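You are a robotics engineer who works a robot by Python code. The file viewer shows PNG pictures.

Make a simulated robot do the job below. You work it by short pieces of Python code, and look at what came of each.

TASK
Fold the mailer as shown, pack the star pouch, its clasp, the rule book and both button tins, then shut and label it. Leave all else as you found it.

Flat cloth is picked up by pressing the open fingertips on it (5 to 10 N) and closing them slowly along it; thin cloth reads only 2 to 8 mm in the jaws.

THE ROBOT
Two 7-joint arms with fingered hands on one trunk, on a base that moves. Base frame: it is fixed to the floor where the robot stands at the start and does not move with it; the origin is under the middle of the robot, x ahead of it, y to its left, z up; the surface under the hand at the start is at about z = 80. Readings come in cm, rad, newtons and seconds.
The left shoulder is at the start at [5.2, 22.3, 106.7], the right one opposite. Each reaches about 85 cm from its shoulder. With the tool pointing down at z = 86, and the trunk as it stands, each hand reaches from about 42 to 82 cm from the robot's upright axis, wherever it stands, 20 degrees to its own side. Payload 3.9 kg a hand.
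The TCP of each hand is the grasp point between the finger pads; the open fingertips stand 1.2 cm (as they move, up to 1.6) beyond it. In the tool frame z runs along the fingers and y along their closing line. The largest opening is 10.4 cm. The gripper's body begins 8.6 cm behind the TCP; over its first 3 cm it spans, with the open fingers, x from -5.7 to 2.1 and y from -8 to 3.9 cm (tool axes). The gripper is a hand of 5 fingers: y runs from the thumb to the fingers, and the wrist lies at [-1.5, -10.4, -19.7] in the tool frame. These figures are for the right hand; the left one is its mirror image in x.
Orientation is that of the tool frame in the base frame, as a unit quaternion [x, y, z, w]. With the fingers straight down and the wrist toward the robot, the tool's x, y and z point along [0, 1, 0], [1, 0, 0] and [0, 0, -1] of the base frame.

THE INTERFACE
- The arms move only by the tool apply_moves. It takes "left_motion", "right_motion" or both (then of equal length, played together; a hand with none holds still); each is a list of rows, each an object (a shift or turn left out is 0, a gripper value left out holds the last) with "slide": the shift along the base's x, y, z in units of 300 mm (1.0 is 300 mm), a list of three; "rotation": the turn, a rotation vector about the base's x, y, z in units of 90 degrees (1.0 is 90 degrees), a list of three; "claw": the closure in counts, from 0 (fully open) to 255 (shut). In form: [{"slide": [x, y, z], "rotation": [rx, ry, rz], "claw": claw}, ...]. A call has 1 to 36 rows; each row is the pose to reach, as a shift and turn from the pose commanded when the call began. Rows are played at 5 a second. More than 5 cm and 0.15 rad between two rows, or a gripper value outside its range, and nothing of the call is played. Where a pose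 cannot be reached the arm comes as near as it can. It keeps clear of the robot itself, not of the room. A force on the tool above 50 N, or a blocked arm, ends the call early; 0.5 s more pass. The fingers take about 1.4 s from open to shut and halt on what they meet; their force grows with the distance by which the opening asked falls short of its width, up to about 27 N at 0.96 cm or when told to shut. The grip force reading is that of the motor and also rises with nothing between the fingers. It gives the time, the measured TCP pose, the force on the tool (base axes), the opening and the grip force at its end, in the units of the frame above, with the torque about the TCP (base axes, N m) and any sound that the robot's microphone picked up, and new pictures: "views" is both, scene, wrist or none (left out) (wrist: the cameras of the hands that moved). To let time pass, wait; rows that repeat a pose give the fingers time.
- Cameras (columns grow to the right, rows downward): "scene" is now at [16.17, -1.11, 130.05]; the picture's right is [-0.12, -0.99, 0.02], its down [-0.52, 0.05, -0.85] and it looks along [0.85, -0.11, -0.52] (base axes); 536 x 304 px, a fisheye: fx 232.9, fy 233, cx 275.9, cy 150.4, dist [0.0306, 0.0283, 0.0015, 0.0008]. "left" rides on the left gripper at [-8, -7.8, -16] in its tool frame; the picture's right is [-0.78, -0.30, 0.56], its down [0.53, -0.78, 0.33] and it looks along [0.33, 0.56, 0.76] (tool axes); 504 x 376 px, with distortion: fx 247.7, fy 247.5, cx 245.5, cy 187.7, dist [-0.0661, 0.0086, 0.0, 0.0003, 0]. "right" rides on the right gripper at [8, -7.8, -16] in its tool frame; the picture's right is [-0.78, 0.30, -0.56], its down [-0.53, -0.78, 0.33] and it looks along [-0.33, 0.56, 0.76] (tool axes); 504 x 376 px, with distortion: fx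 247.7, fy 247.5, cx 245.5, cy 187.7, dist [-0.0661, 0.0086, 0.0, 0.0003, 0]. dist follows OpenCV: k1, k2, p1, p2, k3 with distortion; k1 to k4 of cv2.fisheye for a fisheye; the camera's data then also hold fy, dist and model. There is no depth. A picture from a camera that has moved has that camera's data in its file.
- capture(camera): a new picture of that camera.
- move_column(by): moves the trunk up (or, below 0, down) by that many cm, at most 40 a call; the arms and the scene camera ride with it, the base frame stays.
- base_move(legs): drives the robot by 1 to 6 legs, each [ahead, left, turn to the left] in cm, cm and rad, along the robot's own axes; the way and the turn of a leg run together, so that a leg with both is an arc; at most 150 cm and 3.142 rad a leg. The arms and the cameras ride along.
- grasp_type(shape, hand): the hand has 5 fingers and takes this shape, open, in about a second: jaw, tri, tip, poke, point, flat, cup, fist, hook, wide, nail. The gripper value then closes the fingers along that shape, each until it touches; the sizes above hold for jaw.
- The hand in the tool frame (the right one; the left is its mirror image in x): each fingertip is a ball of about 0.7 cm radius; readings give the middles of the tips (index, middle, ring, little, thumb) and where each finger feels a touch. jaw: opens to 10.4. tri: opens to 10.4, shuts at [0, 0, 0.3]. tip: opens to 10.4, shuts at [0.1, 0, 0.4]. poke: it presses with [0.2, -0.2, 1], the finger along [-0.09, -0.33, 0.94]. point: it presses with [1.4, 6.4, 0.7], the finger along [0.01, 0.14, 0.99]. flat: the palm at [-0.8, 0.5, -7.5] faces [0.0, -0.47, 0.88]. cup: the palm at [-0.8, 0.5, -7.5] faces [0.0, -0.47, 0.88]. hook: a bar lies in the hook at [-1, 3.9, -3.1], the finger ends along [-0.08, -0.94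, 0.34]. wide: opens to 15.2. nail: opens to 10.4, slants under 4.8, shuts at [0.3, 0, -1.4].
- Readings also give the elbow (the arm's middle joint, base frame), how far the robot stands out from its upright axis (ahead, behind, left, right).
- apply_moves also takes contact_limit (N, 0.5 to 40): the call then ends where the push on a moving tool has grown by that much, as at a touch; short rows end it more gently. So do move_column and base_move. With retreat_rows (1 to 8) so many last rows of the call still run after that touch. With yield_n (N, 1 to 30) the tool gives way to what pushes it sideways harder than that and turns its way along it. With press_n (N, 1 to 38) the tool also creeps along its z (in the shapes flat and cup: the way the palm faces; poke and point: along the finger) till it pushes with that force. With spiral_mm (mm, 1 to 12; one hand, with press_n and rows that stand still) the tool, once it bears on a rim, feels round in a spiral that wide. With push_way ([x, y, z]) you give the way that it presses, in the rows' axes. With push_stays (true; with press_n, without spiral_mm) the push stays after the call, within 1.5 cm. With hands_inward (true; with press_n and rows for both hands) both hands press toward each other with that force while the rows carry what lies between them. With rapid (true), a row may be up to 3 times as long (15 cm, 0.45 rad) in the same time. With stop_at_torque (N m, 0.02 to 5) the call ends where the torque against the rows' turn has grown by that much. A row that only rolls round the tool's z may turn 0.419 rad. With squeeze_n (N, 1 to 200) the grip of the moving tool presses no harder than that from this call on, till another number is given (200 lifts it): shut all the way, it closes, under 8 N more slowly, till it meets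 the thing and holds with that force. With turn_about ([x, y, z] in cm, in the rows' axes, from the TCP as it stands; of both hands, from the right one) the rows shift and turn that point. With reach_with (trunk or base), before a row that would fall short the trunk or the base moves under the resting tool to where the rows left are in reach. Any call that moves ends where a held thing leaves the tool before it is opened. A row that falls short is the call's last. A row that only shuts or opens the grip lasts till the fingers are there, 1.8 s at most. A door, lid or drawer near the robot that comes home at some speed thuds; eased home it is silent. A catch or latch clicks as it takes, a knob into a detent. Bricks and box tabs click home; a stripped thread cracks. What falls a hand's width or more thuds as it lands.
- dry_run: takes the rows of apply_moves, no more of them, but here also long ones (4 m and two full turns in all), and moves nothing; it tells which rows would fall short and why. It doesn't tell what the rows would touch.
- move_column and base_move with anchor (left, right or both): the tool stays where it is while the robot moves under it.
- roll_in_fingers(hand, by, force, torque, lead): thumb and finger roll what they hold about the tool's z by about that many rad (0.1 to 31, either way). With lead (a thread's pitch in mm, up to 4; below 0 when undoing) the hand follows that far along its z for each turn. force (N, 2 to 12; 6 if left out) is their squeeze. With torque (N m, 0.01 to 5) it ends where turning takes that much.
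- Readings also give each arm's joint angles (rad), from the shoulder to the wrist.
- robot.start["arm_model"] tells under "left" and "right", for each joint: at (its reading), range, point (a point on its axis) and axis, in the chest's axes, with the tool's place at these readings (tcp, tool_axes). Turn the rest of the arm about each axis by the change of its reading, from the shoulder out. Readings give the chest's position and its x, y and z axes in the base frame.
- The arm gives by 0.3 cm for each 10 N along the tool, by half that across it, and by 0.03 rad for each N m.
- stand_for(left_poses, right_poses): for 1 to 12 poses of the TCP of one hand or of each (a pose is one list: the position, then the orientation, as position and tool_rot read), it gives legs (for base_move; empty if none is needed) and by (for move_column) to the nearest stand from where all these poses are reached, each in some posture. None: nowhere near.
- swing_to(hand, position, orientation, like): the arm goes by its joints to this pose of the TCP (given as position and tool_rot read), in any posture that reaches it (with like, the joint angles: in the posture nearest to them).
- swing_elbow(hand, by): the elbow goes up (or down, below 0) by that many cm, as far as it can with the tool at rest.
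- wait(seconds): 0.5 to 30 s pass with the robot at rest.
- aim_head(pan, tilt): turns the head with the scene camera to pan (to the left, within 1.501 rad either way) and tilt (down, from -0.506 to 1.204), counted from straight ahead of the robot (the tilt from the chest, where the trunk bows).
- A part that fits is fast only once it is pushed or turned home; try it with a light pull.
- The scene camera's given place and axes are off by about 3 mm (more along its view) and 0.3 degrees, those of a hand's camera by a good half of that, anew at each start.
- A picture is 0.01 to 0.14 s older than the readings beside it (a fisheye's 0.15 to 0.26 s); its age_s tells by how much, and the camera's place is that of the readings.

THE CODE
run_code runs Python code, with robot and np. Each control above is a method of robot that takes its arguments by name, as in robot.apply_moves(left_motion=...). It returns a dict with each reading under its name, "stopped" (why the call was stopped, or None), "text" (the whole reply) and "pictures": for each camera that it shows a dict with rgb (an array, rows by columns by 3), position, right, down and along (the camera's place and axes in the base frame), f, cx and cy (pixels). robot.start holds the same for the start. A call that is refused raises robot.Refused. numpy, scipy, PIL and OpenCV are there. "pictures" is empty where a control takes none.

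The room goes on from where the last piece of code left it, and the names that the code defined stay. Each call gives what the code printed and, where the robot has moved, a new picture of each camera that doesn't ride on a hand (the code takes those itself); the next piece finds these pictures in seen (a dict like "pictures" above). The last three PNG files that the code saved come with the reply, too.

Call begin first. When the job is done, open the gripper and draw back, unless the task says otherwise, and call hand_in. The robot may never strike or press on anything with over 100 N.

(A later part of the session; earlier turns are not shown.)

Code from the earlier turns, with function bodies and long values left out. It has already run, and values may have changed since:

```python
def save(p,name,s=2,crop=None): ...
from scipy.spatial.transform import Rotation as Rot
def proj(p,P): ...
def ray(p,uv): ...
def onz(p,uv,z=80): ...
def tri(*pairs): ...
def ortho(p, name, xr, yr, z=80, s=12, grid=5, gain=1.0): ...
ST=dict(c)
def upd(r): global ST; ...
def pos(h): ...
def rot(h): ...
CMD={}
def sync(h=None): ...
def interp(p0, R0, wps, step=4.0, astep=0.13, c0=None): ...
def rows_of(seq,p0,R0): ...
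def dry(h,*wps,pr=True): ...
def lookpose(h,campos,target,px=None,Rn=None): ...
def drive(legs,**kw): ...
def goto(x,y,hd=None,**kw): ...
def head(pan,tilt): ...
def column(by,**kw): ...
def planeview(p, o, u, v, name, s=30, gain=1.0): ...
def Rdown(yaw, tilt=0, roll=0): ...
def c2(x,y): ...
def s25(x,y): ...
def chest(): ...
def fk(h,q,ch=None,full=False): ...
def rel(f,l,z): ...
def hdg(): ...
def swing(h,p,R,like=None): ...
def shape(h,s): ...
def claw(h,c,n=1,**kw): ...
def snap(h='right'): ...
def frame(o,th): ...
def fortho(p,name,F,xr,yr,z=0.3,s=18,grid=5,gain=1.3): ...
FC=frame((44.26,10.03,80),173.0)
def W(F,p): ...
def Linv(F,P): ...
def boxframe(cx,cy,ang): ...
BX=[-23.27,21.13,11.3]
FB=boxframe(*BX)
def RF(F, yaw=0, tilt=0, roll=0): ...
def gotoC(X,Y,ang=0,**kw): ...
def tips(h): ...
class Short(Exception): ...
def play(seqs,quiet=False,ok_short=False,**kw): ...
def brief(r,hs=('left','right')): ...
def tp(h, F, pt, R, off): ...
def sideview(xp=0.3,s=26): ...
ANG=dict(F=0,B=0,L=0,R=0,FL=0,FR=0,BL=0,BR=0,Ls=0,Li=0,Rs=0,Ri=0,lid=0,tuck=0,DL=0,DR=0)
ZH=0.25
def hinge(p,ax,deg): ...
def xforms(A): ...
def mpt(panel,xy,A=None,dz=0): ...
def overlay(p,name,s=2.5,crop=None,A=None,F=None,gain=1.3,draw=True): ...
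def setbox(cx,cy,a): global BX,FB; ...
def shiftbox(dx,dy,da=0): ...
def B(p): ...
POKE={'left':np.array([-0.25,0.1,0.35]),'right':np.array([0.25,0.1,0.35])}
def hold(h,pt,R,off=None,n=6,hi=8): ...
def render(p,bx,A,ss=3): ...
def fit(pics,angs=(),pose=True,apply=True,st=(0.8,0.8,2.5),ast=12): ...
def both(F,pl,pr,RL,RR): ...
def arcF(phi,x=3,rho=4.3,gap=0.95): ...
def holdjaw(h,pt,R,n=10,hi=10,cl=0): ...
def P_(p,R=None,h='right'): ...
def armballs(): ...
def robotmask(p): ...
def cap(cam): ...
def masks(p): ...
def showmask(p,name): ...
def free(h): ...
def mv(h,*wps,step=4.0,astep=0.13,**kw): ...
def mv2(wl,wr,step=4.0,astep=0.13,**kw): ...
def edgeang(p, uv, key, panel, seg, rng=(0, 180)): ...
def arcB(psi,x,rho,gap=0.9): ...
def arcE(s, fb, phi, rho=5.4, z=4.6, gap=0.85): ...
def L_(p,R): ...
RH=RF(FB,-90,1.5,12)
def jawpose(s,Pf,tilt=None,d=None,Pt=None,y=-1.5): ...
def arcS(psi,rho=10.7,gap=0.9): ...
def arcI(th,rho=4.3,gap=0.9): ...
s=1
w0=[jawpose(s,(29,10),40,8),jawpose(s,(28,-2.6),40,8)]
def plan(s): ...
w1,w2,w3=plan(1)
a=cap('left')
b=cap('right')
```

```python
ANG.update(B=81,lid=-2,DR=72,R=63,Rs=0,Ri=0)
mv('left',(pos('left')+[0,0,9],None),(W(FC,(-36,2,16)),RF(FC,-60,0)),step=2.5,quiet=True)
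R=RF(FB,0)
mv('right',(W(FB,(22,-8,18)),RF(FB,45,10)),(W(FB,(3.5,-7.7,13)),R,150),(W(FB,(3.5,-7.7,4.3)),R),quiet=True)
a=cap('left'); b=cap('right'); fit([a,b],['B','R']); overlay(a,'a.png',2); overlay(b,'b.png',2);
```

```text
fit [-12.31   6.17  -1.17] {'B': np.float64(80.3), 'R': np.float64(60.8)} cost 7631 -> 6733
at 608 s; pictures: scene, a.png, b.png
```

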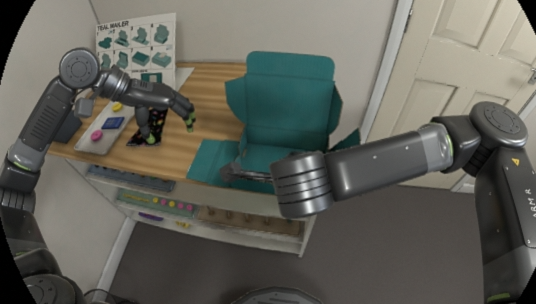

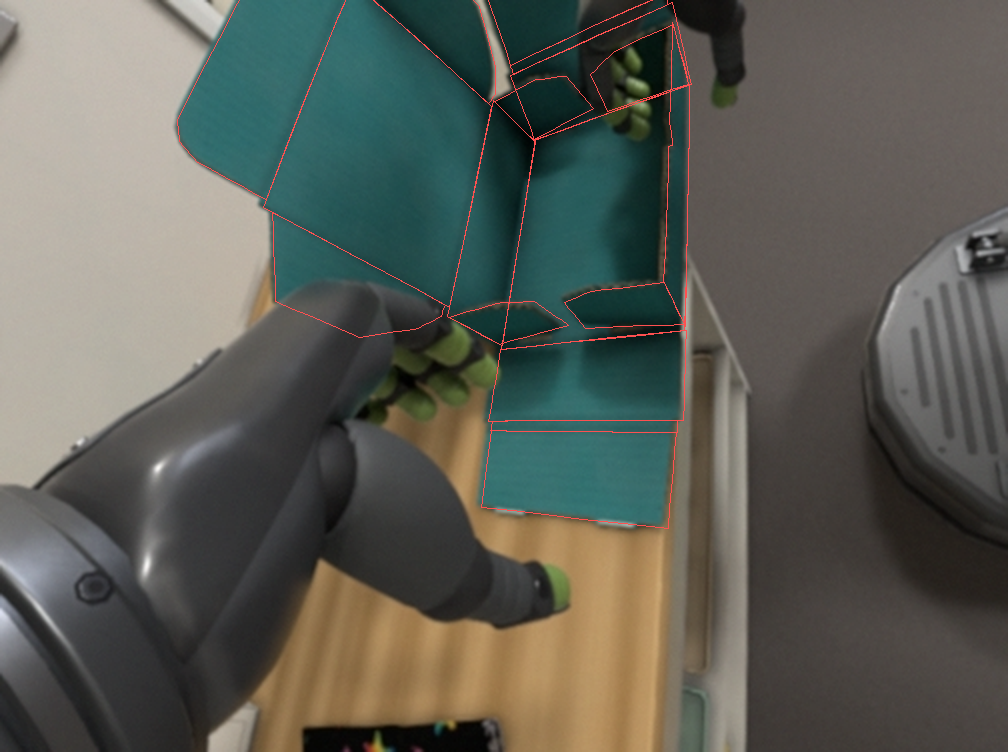

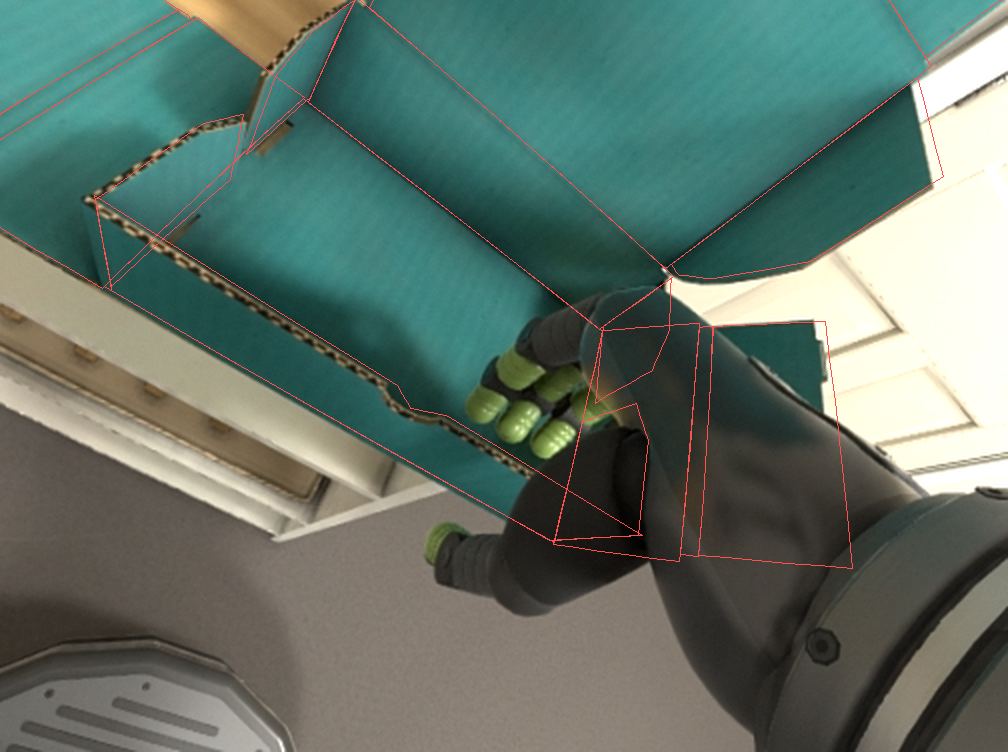

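```python
r=mv('right',(None,None,255,2),squeeze_n=10)
def carry(h,b1,n=8,dz=0):
    # waypoints that take the held box from BX to b1
    b0=np.array(BX); p=Linv(FB,CMD[h][0]); Rb=Rot.from_matrix(FB[1]).inv()*CMD[h][1]; out=[]
    for t in np.linspace(0,1,n+1)[1:]:
        F=boxframe(*(b0+(np.array(b1)-b0)*t)); out.append((W(F,p+[0,0,dz]),Rot.from_matrix(F[1])*Rb))
    return out
b1=(-14,7,30)
w=carry('right',b1); dry('right',*w)
r=mv('right',*w,step=0.8,astep=0.04); setbox(*b1)
r=mv('right',(None,None,150,2),quiet=True)
mv('right',(pos('right')+[0,0,8],None),step=2,quiet=True)
ANG['F']=85
a=cap('left'); b=cap('right'); fit([a,b],['B','R']); overlay(a,'a.png',2); overlay(b,'b.png',2);
```

```text
t=610.0
 r C=[-8.75 -1.69  4.64] F=[-0.17  0.58  0.1 ] T=[0.03 0.   0.07] gap=0.0 gf=9.8
  # left_mean force: [-0.1, -0.05, 0.1]
  # right_mean force: [0.13, -0.1, 0.27]
  # right_touch: [[0.5, -0.22, 0.36], [-1.14, -0.16, 0.44], [-2.79, -0.33, 0.21], -, [-0.03, -0.6, 0.28]]
right 8 rows: every row is in reach
right fingertips at the last pose, as now bent (base frame): [[51.5, 7.3, 84.1], [50.1, 6.6, 84.2], [48.5, 6.1, 84.4], [47.1, 5.5, 85.7], [50.5, 8.3, 84.2]]
t=613.8
 r C=[-7.03  1.97  4.67] F=[ 0.42 -0.15  3.2 ] T=[-0.02  0.01 -0.08] gap=0.0 gf=9.6
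  # right_touch: [[0.75, 0.02, 0.38], [-0.91, -0.45, 0.31], -, -, [-0.02, -0.46, 0.3]]
fit [-12.5    7.52  14.84] {'B': np.float64(83.0), 'R': np.float64(61.8)} cost 38654 -> 5341
at 617 s; pictures: scene, a.png, b.png
```

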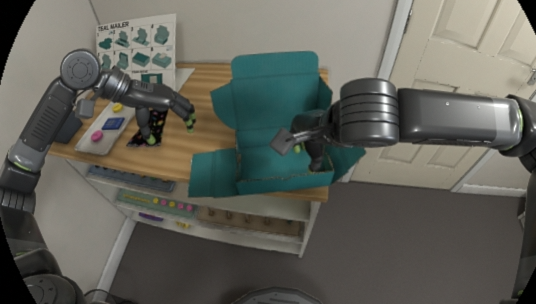

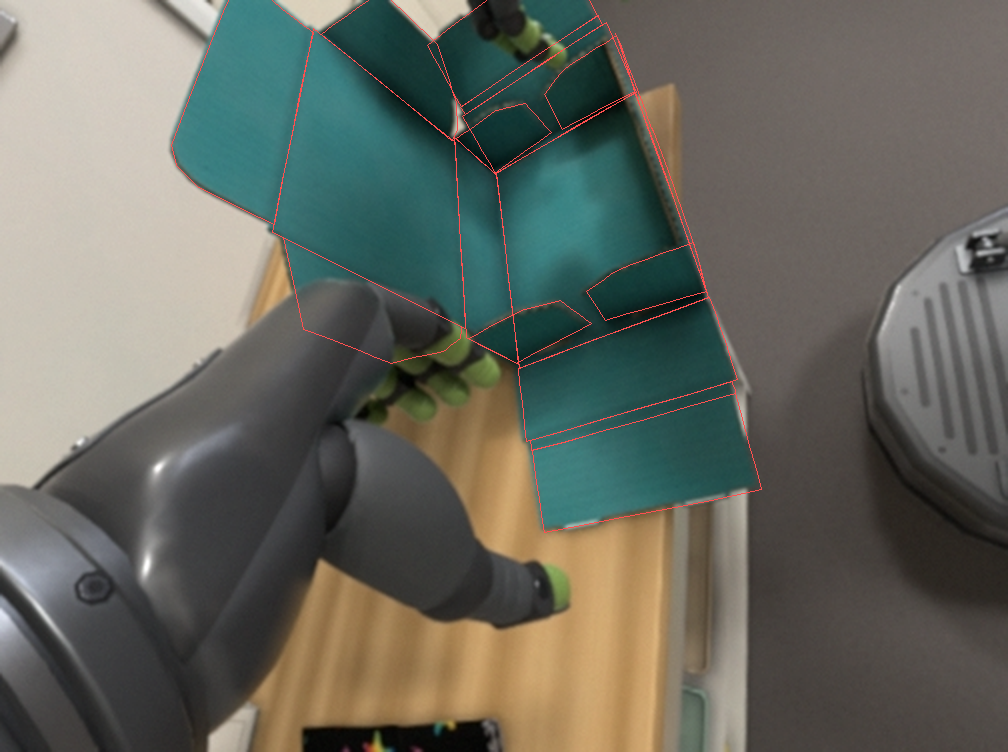

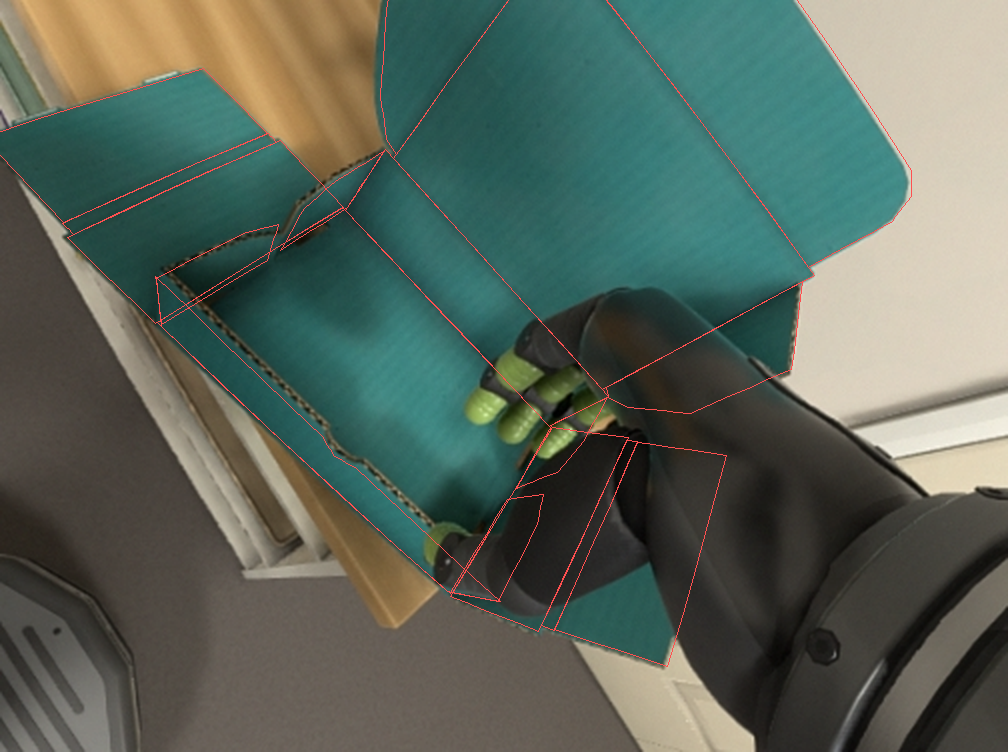

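```python
ANG['F']=88
mv('right',(W(FB,(6,-4,15)),RF(FB,60,0),70),quiet=True)
shape('left','poke'); R=RF(FC,-25); off=POKE['left']
mv('left',tp('left',FB,(-21.5,8.6,7),R,off),tp('left',FB,(-21.5,8.6,1.6),R,off),quiet=True)
r=mv('left',tp('left',FB,(-21.5,8.6,0.2),R,off),step=0.15,contact_limit=2,quiet=True); print(B(tips('left')[0]))
z=B(pos('left'))[2]-0.4
w=[]
for t in (0,0.33,0.66,1):
    F=boxframe(-12.5,7.52-0.8*t,14.84+16*t); w.append(tp('left',F,(-21.5,7.6,z),R,off))
r=mv('left',*w,step=0.5)
mv('left',(pos('left')+FC[1]@[-0.5,1,1],None),(W(FC,(-38,0,14)),RF(FC,-55)),quiet=True)
shape('left','jaw')
setbox(-12.5,6.8,30)
a=cap('left'); b=cap('right'); fit([a,b],['B','R']); overlay(a,'a.png',2); overlay(b,'b.png',2);
```

```text
left poke [[-0.28, 0.72, 0.49], [0.96, -0.37, -4.16], [2.48, -0.71, -5.15], [3.77, -0.93, -5.71], [-1.03, 0.23, -3.66]] 0.0 [79.83, 3.67, 95.27] None
[-21.43   8.4    0.91]
t=629.8
 l C=[-35.18   2.19   1.14] F=[-1.13 -0.64  2.4 ] T=[ 0.01  0.01 -0.06] gap=0.0 gf=0.0
  # left_touch: [[-0.48, 0.33, 0.98], -, -, -, -]
left jaw [[-0.6, 5.68, 0.36], [1.12, 5.22, 0.4], [2.84, 5.35, 0.11], [4.31, 4.92, -1.54], [0.03, -5.68, 0.27]] 9.22 [82.12, 5.4, 93.78] None
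fit [-11.33   6.05  27.04] {'B': np.float64(84.3), 'R': np.float64(61.5)} cost 16883 -> 6571
at 632 s; pictures: scene, a.png, b.png
```

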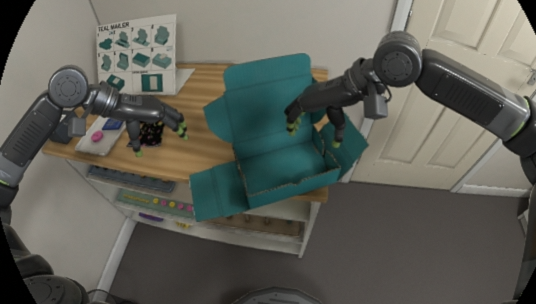

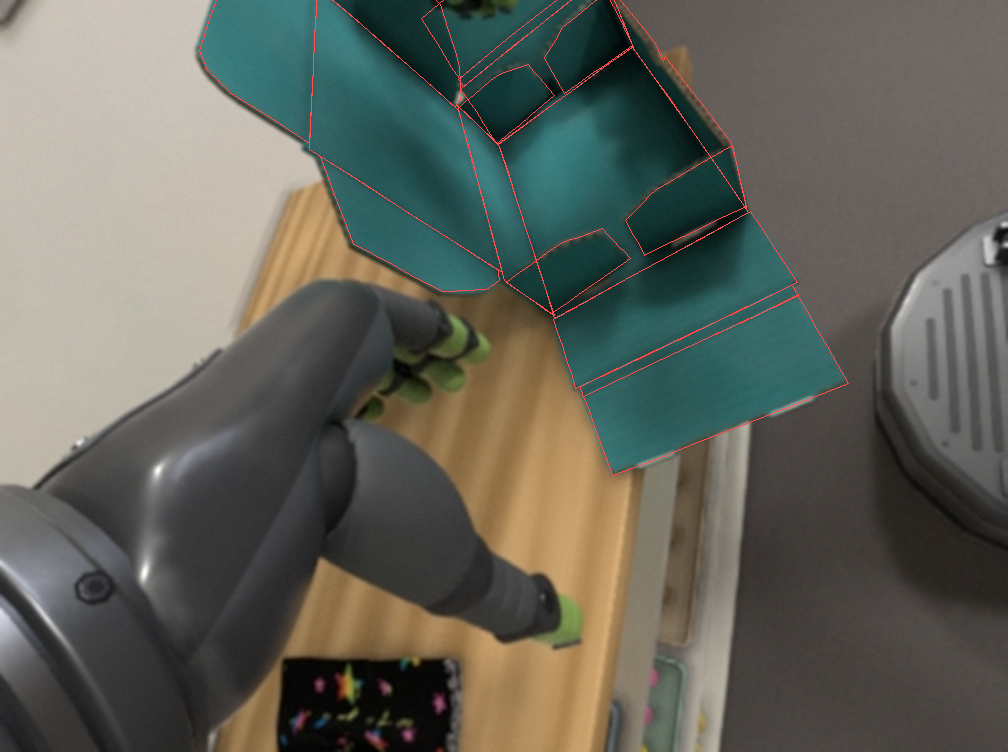

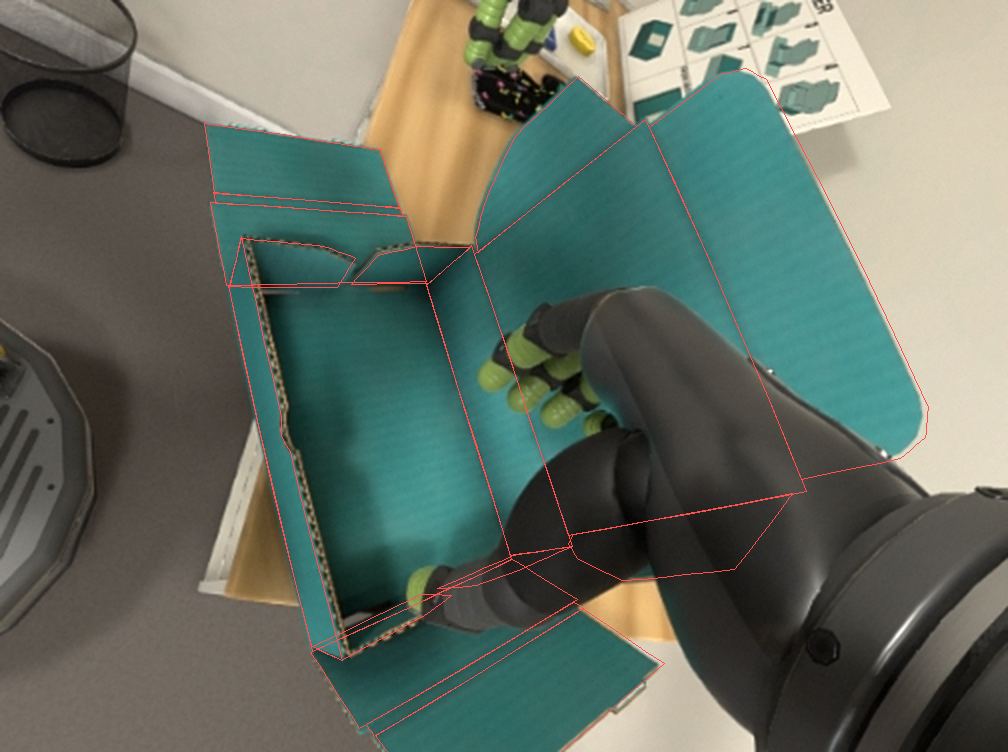

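```python
RH=RF(FB,90,1.5,-12)
s=-1
def plan(s,y0=-1.5):
    w0=[jawpose(s,(29,10),40,8,y=y0),jawpose(s,(28,-2.6),40,8,y=y0)]
    w1=[jawpose(s,(22.3,-2.2),40,8,y=y0)]+[jawpose(s,arcS(f),40,8,y=y0+(-1.5-y0)*np.clip((f-20)/50,0,1)) for f in range(0,101,10)]
    w2=[jawpose(s,arcI(35),40,8),jawpose(s,arcI(50),42,7.6),jawpose(s,arcI(65),42,7.2),jawpose(s,arcI(78),Pt=(12.2,4.7)),jawpose(s,arcI(90),Pt=(12.1,4.5))]
    w3=[jawpose(s,arcI(105),Pt=(12.1,4.3)),jawpose(s,arcI(120),Pt=(12.1,4.0)),jawpose(s,arcI(135),Pt=(12.1,3.7)),jawpose(s,arcI(150),Pt=(12.1,3.3)),jawpose(s,arcI(165,4.1),Pt=(12.1,2.9))]
    return w0,w1,w2,w3
w0,w1,w2,w3=plan(-1,-3.2)
d1=dry('left',*w0,*w1,*w2,*w3); d2=dry('right',(W(FB,(4,-1,11)),RH),(W(FB,(4,-1,1.3)),RH))
if 'every row' in d1['text'] and 'every row' in d2['text']:
    mv('right',(W(FB,(4,-1.5,13)),RH,70),quiet=True,squeeze_n=200)
    holdjaw('right',(4,-1),RH,n=15,hi=11,cl=70); print(B(tips('right')))
    mv('left',*w0,quiet=True); print(B(tips('left')),Linv(FC,ST['left_elbow']))
    a=cap('left'); b=cap('right'); fit([a,b],['B']); overlay(a,'a.png',2); overlay(b,'b.png',2)
```

```text
left 26 rows: every row is in reach
left fingertips at the last pose, as now bent (base frame): [[58.5, 6.2, 82.7], [59.0, 4.6, 82.6], [59.4, 3.0, 83.1], [60.3, 1.7, 84.9], [69.7, 9.7, 83.1]]
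right 3 rows: every row is in reach
right fingertips at the last pose, as now bent (base frame): [[54.7, 4.2, 81.0], [55.2, 2.6, 81.3], [55.8, 1.2, 82.1], [56.0, 0.1, 83.6], [46.4, 0.5, 80.9]]
t=641.2
 r C=[-7.44  6.99  1.52] F=[ 0.83 -1.01 14.7 ] T=[ 0.11 -0.38 -0.16] gap=7.3 gf=1.4
  # left_mean force: [0.07, 0.14, 0.07]
  # right_mean force: [-0.88, 2.26, 13.95]
  # right_still pressing with: 15
  # right_touch: [[0.93, 4.8, 1.15], -, -, -, [0.41, -5.14, 1.06]]
[[-0.5  -1.43  1.13]
 [-0.46  0.23  1.35]
 [-0.64  1.74  2.28]
 [-0.39  2.86  3.69]
 [ 8.45 -0.83  1.19]]
[[-27.79  -3.73  -2.23]
 [-27.86  -1.95  -2.23]
 [-28.02  -0.35  -1.92]
 [-28.65   1.13  -0.75]
 [-34.12  -3.19  -7.26]] [-42.19 -44.94  -0.52]
fit [-11.33   6.07  27.06] {'B': np.float64(83.9)} cost 8419 -> 8293
at 645 s; pictures: scene, a.png, b.png
```

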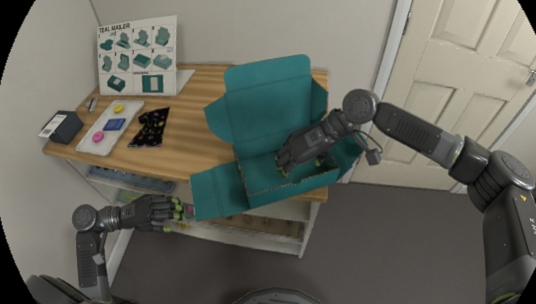

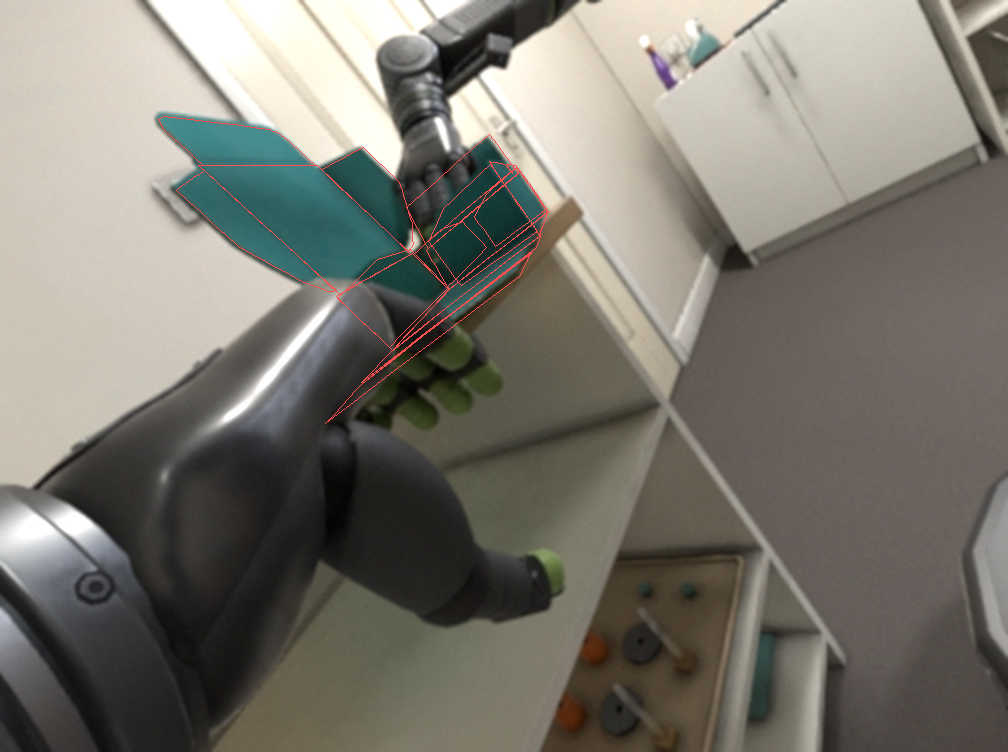

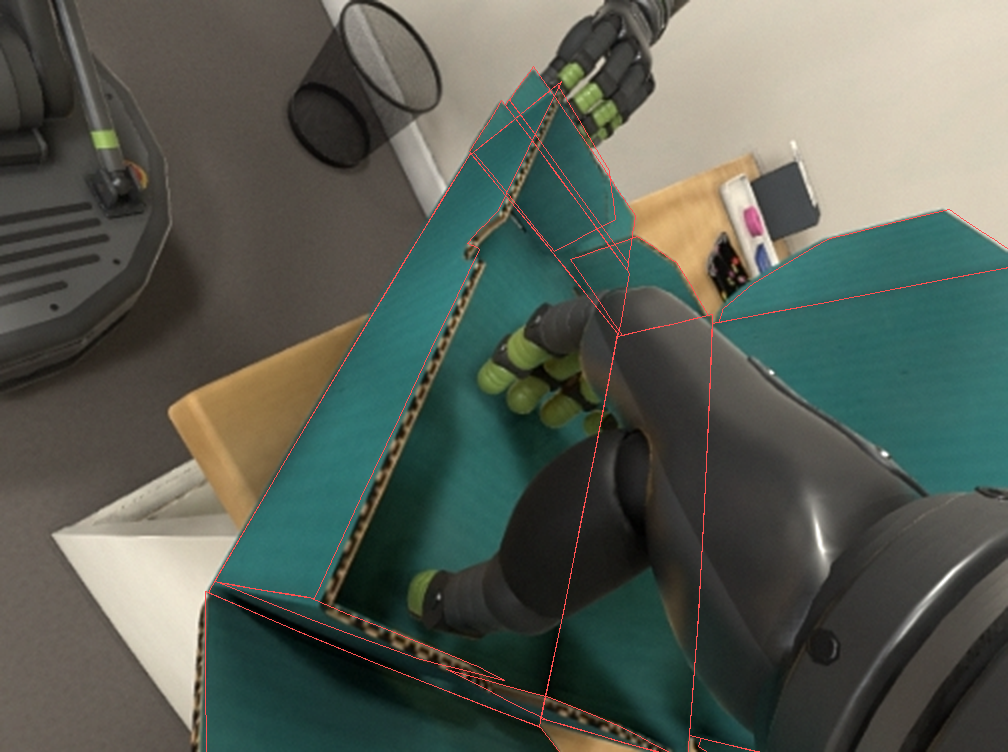

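```python
ANG['F']=90
r=mv('left',*w1,(None,None,None,3),step=0.8); print(B(tips('left')))
ANG.update(L=88,Ls=10,Li=10)
a=cap('left'); b=cap('right'); overlay(a,'a.png',2); overlay(b,'b.png',2);
```

```text
t=655.6
 l C=[-22.85  -1.32   8.18] F=[-2.1  -0.96 -0.2 ] T=[ 0.04 -0.03  0.01] gap=6.47 gf=0.1
  # left_mean force: [2.38, 1.07, 0.11]
  # left_touch: [[-1.0, 4.14, 1.25], -, -, -, -]
  # right_mean force: [-1.5, 0.17, 13.99]
  # right_still pressing with: 15
  # right_touch: [[0.89, 4.75, 1.14], -, -, -, [0.13, -5.29, 0.99]]
[[-10.32  -1.89  10.5 ]
 [-10.44  -0.19  10.42]
 [-10.48   1.43  10.73]
 [-11.11   2.92  11.9 ]
 [-16.54  -1.43   5.37]]
at 656 s; pictures: scene, a.png, b.png
```

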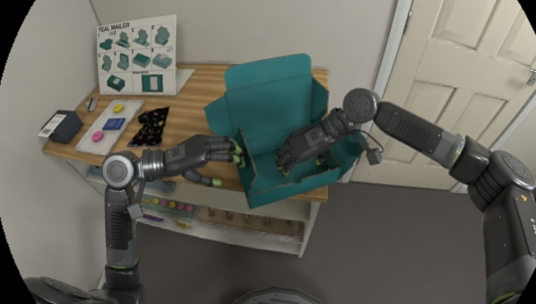

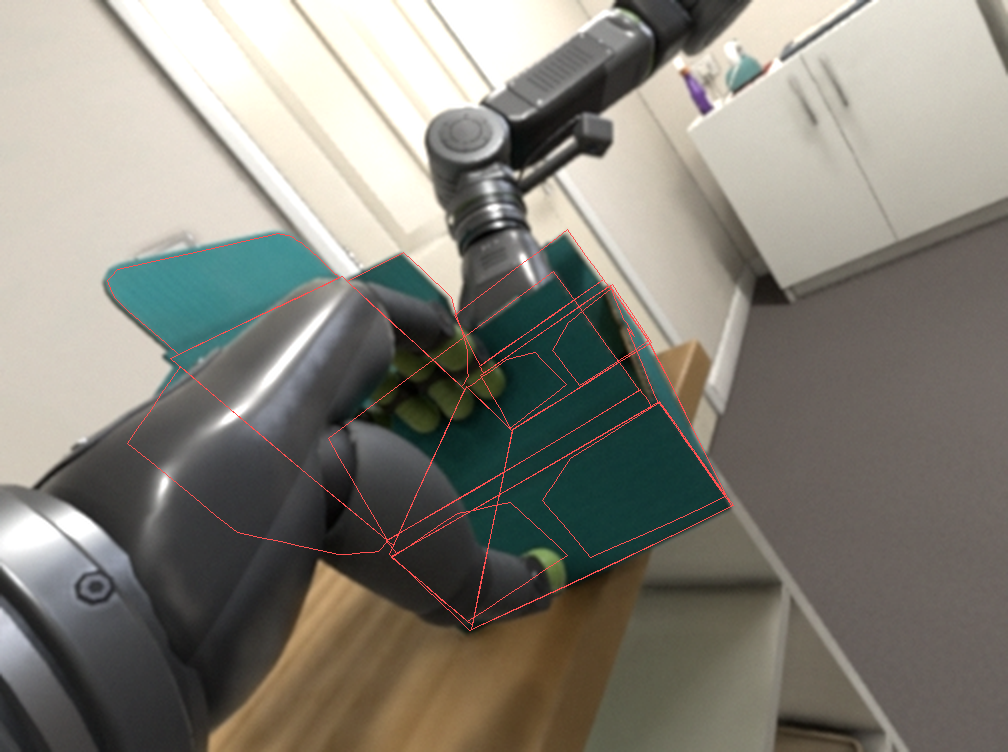

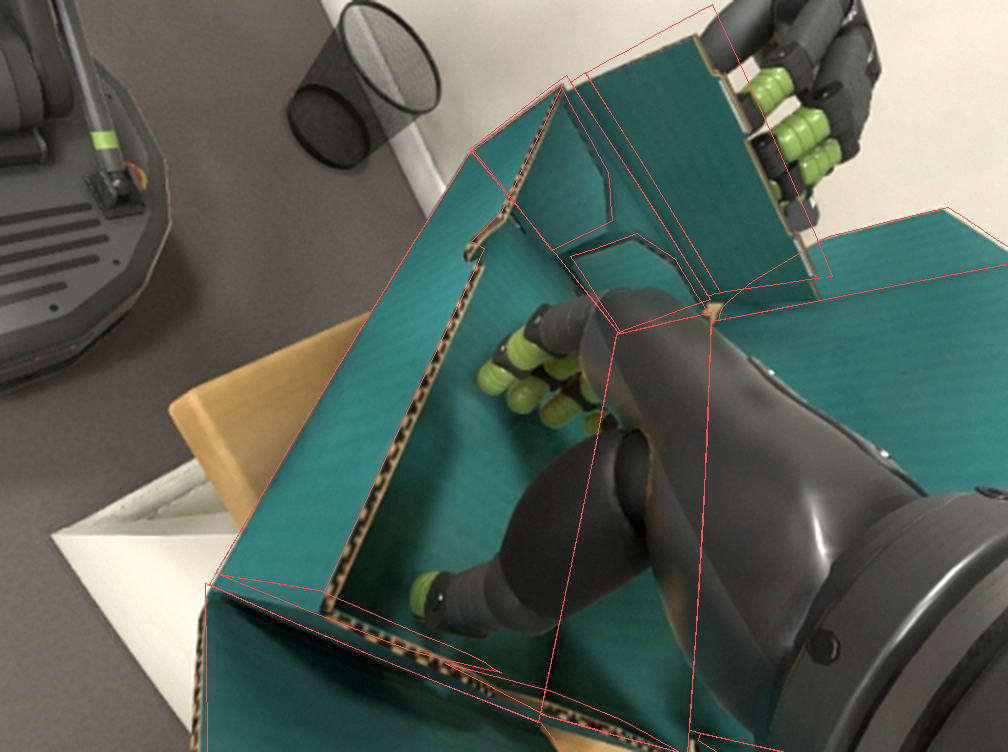

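```python
r=mv('left',*w2,(None,None,None,3),step=0.5); print(B(tips('left')))
ANG.update(L=90,Ls=45,Li=45)
a=cap('left'); b=cap('right'); overlay(a,'a.png',2); overlay(b,'b.png',2);
```

```text
t=659.2
 l C=[-19.17   0.42   6.16] F=[-0.76 -0.4   2.  ] T=[ 0.03 -0.03  0.  ] gap=5.2 gf=0.1
  # left_mean force: [1.48, 0.39, 2.14]
  # left_touch: [-, [1.17, 3.23, 1.15], -, -, -]
  # right_mean force: [-0.57, 0.14, 14.52]
  # right_still pressing with: 15
  # right_touch: [[0.93, 4.68, 1.01], -, -, -, [0.14, -5.25, 0.97]]
[[ -6.56  -2.1    7.42]
 [ -6.49  -0.31   7.6 ]
 [ -6.79   1.18   7.87]
 [ -7.17   2.79   9.  ]
 [-12.29  -1.48   4.16]]
at 659 s; pictures: scene, a.png, b.png
```

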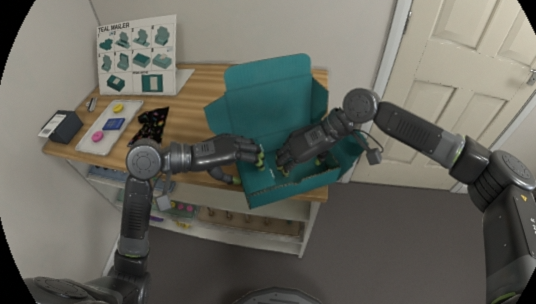

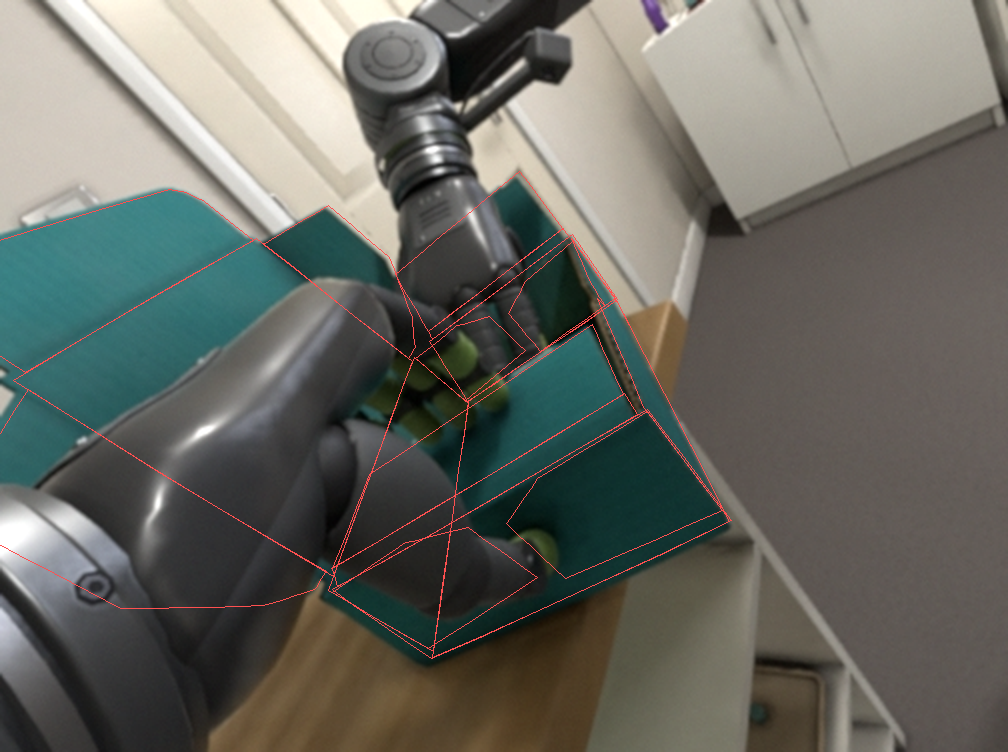

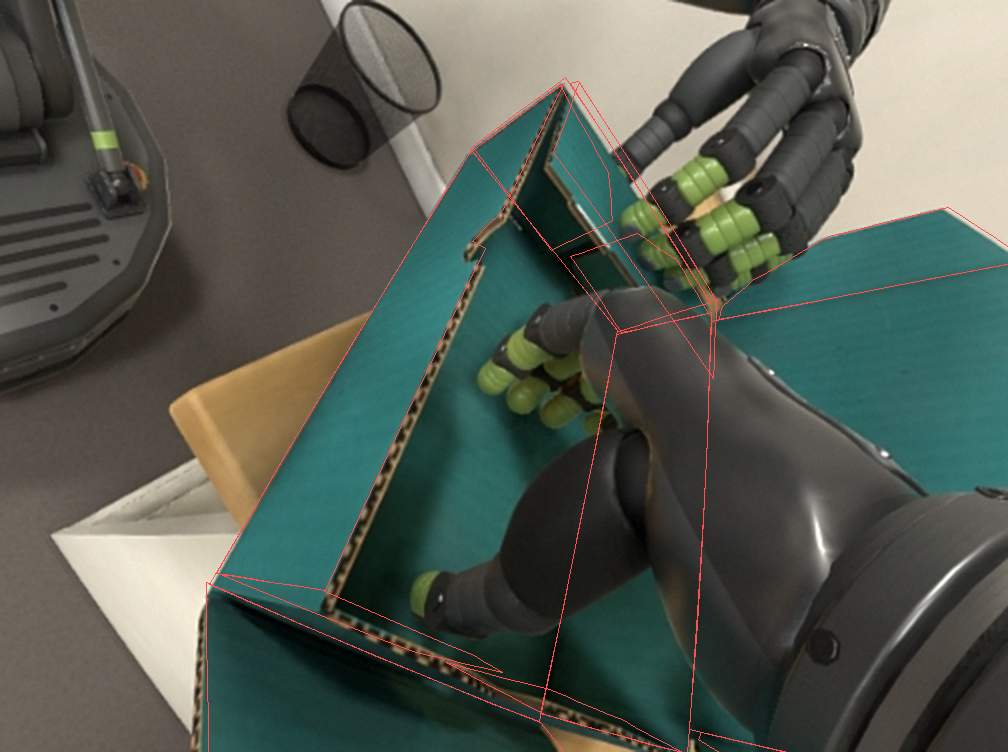

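```python
r=mv('left',*w3[:3],(None,None,None,3),step=0.4); print(B(tips('left')))
ANG.update(Ls=70,Li=65); overlay(cap('right'),'a.png',2)
if np.linalg.norm(r['left_contact_force'])<9:
    r=mv('left',*w3[3:],(None,None,None,3),step=0.4); print(B(tips('left')))
    ANG.update(Ls=85,Li=80)
    a=cap('left'); b=cap('right'); overlay(a,'b.png',2); overlay(b,'c.png',2);
```

```text
t=661.5
 l C=[-19.17   0.61   4.12] F=[-0.83 -0.61  3.4 ] T=[ 0.04 -0.02 -0.03] gap=3.72 gf=1.2
  # left_mean force: [2.11, 0.93, 4.76]
  # left_touch: [[-0.55, 2.01, 0.77], -, [2.9, 1.86, 0.65], -, [-0.03, -1.99, 0.39]]
  # right_mean force: [-0.81, 0.54, 14.27]
  # right_still pressing with: 15
  # right_touch: [[0.89, 4.73, 1.11], -, -, -, [0.26, -5.15, 1.01]]
[[ -6.92  -1.86   4.05]
 [ -6.84  -0.22   4.11]
 [ -7.25   1.41   4.47]
 [ -7.27   2.95   5.72]
 [-11.95  -1.36   3.48]]
t=663.5
 l C=[-19.93   0.2    2.89] F=[-1.15 -0.44  5.9 ] T=[ 0.01 -0.05  0.01] gap=2.3 gf=12.9
  # left_mean force: [0.75, 0.58, 4.83]
  # left_touch: [[-0.6, 1.26, 0.51], [1.11, 1.28, 0.52], -, -, [0.11, -1.1, 0.19]]
  # right_mean force: [-1.11, 0.31, 14.16]
  # right_still pressing with: 15
  # right_touch: [[0.96, 4.68, 1.17], -, -, -, [0.29, -5.22, 0.97]]
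[[ -8.62  -1.96   2.63]
 [ -8.46  -0.17   2.54]
 [ -8.53   1.41   2.99]
 [ -8.68   2.95   4.04]
 [-11.94  -1.31   2.68]]
at 663 s; pictures: scene, a.png, b.png, c.png
```

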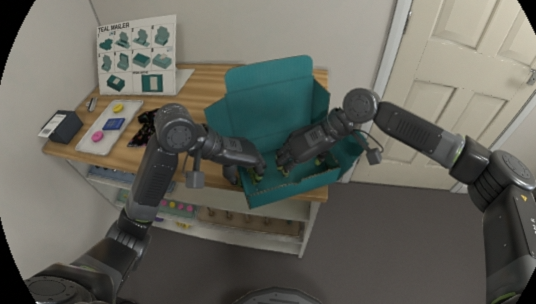

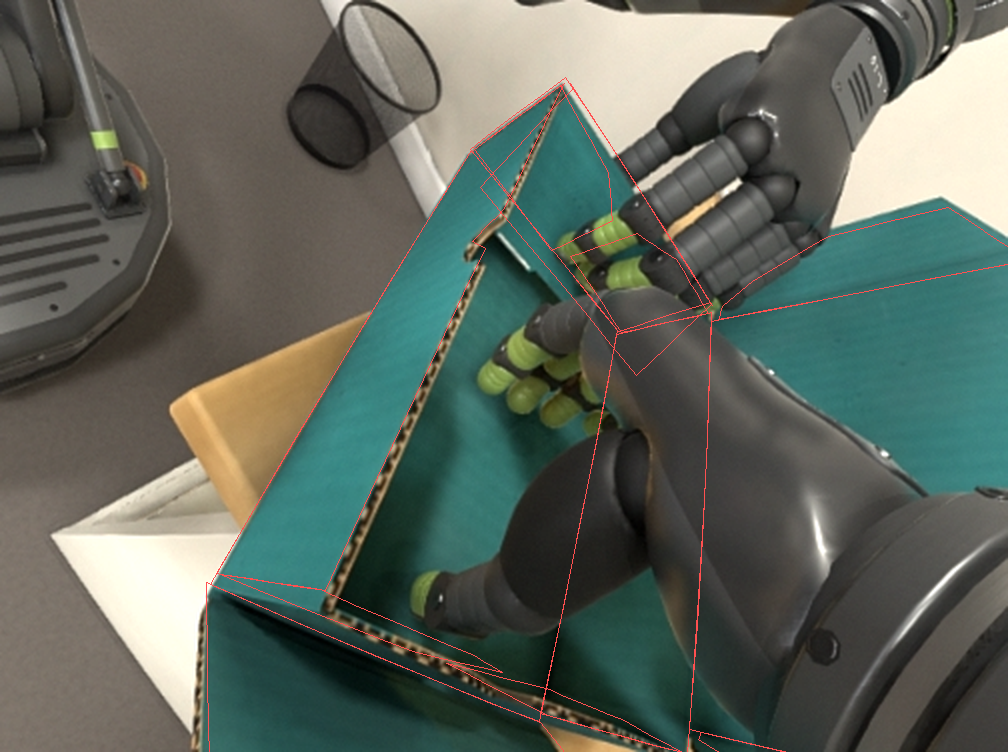

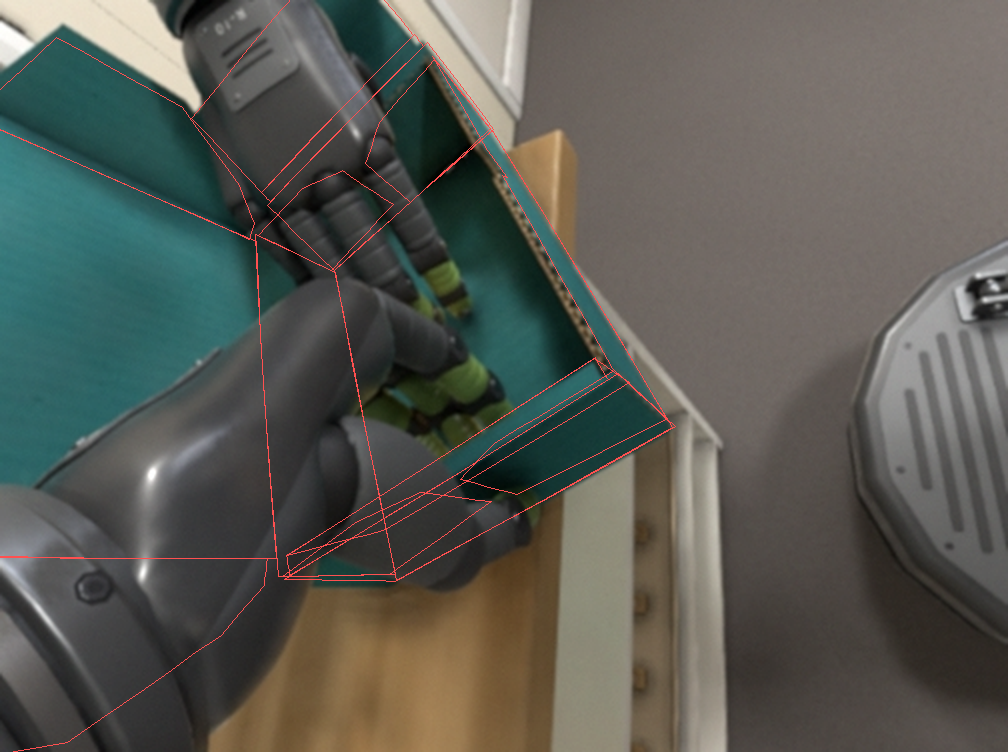

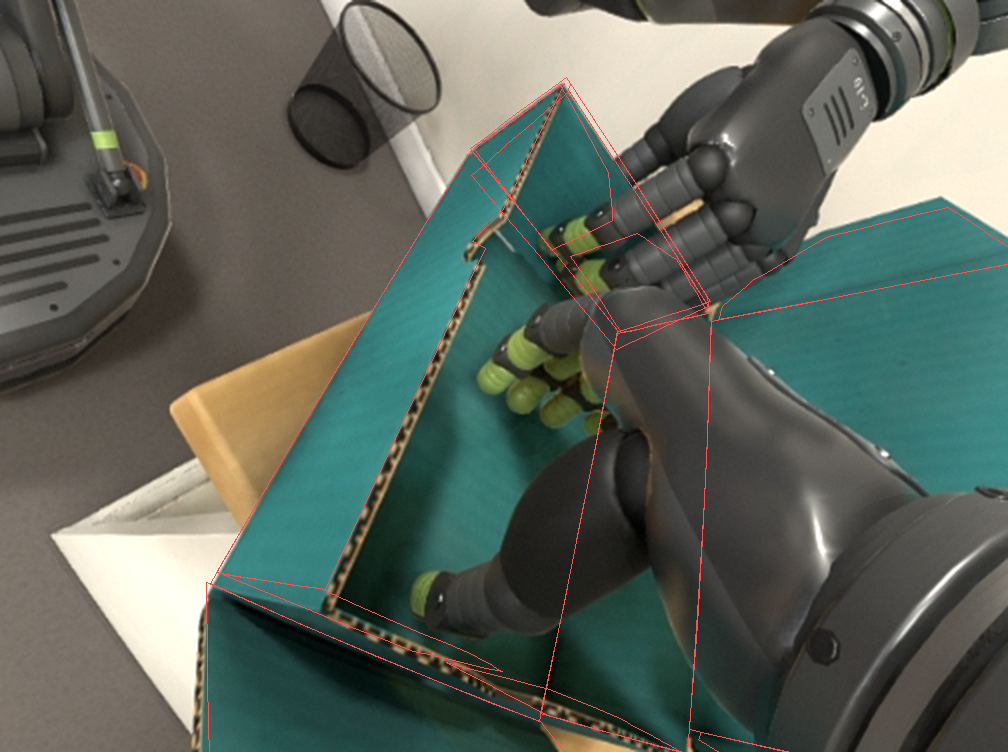

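```python
R=RF(FB,-90,0)
for x,c in ((-10.55,225),(-10.75,240),(-10.9,255)):
    r=mv('left',(W(FB,(x,-1.5,3.05)),R,c),(None,None,None,3),step=0.2); print(B(tips('left'))[[0,1,4]])
    if 'click' in r['text']: break
ANG.update(Ls=90,Li=90)
a=cap('left'); b=cap('right'); overlay(a,'a.png',2); overlay(b,'b.png',2);
```

```text
t=665.0
 l C=[-20.07   0.05   2.9 ] F=[ 0.66 -0.42  6.4 ] T=[-0.03 -0.07  0.  ] gap=1.92 gf=20.7
  # left_mean force: [0.06, 0.62, 6.18]
  # left_touch: [[-0.75, 1.29, 0.48], [1.11, 1.29, 0.5], [2.69, 1.06, 0.14], -, [-0.02, -0.98, 0.22]]
  # right_mean force: [-0.9, 0.05, 13.99]
  # right_still pressing with: 15
  # right_touch: [[0.87, 4.64, 1.08], -, -, -, [0.18, -5.3, 1.01]]
[[ -8.79  -2.1    2.55]
 [ -8.86  -0.33   2.63]
 [-12.04  -1.37   2.66]]
t=666.0
 l C=[-20.07   0.05   2.92] F=[ 1.09 -1.48  6.9 ] T=[ 0.01 -0.09 -0.06] gap=1.75 gf=27.0
  # left_mean force: [-1.08, 0.76, 7.65]
  # left_touch: [[-0.51, 1.33, 0.35], [1.25, 1.08, 0.49], [2.71, 1.02, 0.13], -, [0.05, -0.85, 0.19]]
  # right_mean force: [-0.07, 0.2, 13.91]
  # right_still pressing with: 15
  # right_touch: [[0.86, 4.68, 1.08], -, -, -, [0.2, -5.21, 1.01]]
[[ -9.09  -1.91   2.6 ]
 [ -8.93  -0.18   2.56]
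 [-11.88  -1.44   2.65]]
t=667.0
 l C=[-20.3   -0.25   2.81] F=[ 1.69 -0.6   4.5 ] T=[ 0.05 -0.03 -0.08] gap=1.7 gf=27.3
  # left_mean force: [-1.96, 1.5, 6.42]
  # left_touch: [[-0.56, 1.0, 0.43], [1.12, 0.96, 0.28], [2.64, 0.91, 0.04], -, [-0.01, -0.64, 0.08]]
  # right_mean force: [-0.61, -0.26, 14.08]
  # right_still pressing with: 15
  # right_touch: [[0.92, 4.78, 1.12], -, -, -, [0.16, -5.18, 1.03]]
[[ -9.41  -2.07   2.54]
 [ -9.3   -0.42   2.64]
 [-12.02  -1.5    2.61]]
at 667 s; pictures: scene, a.png, b.png
```

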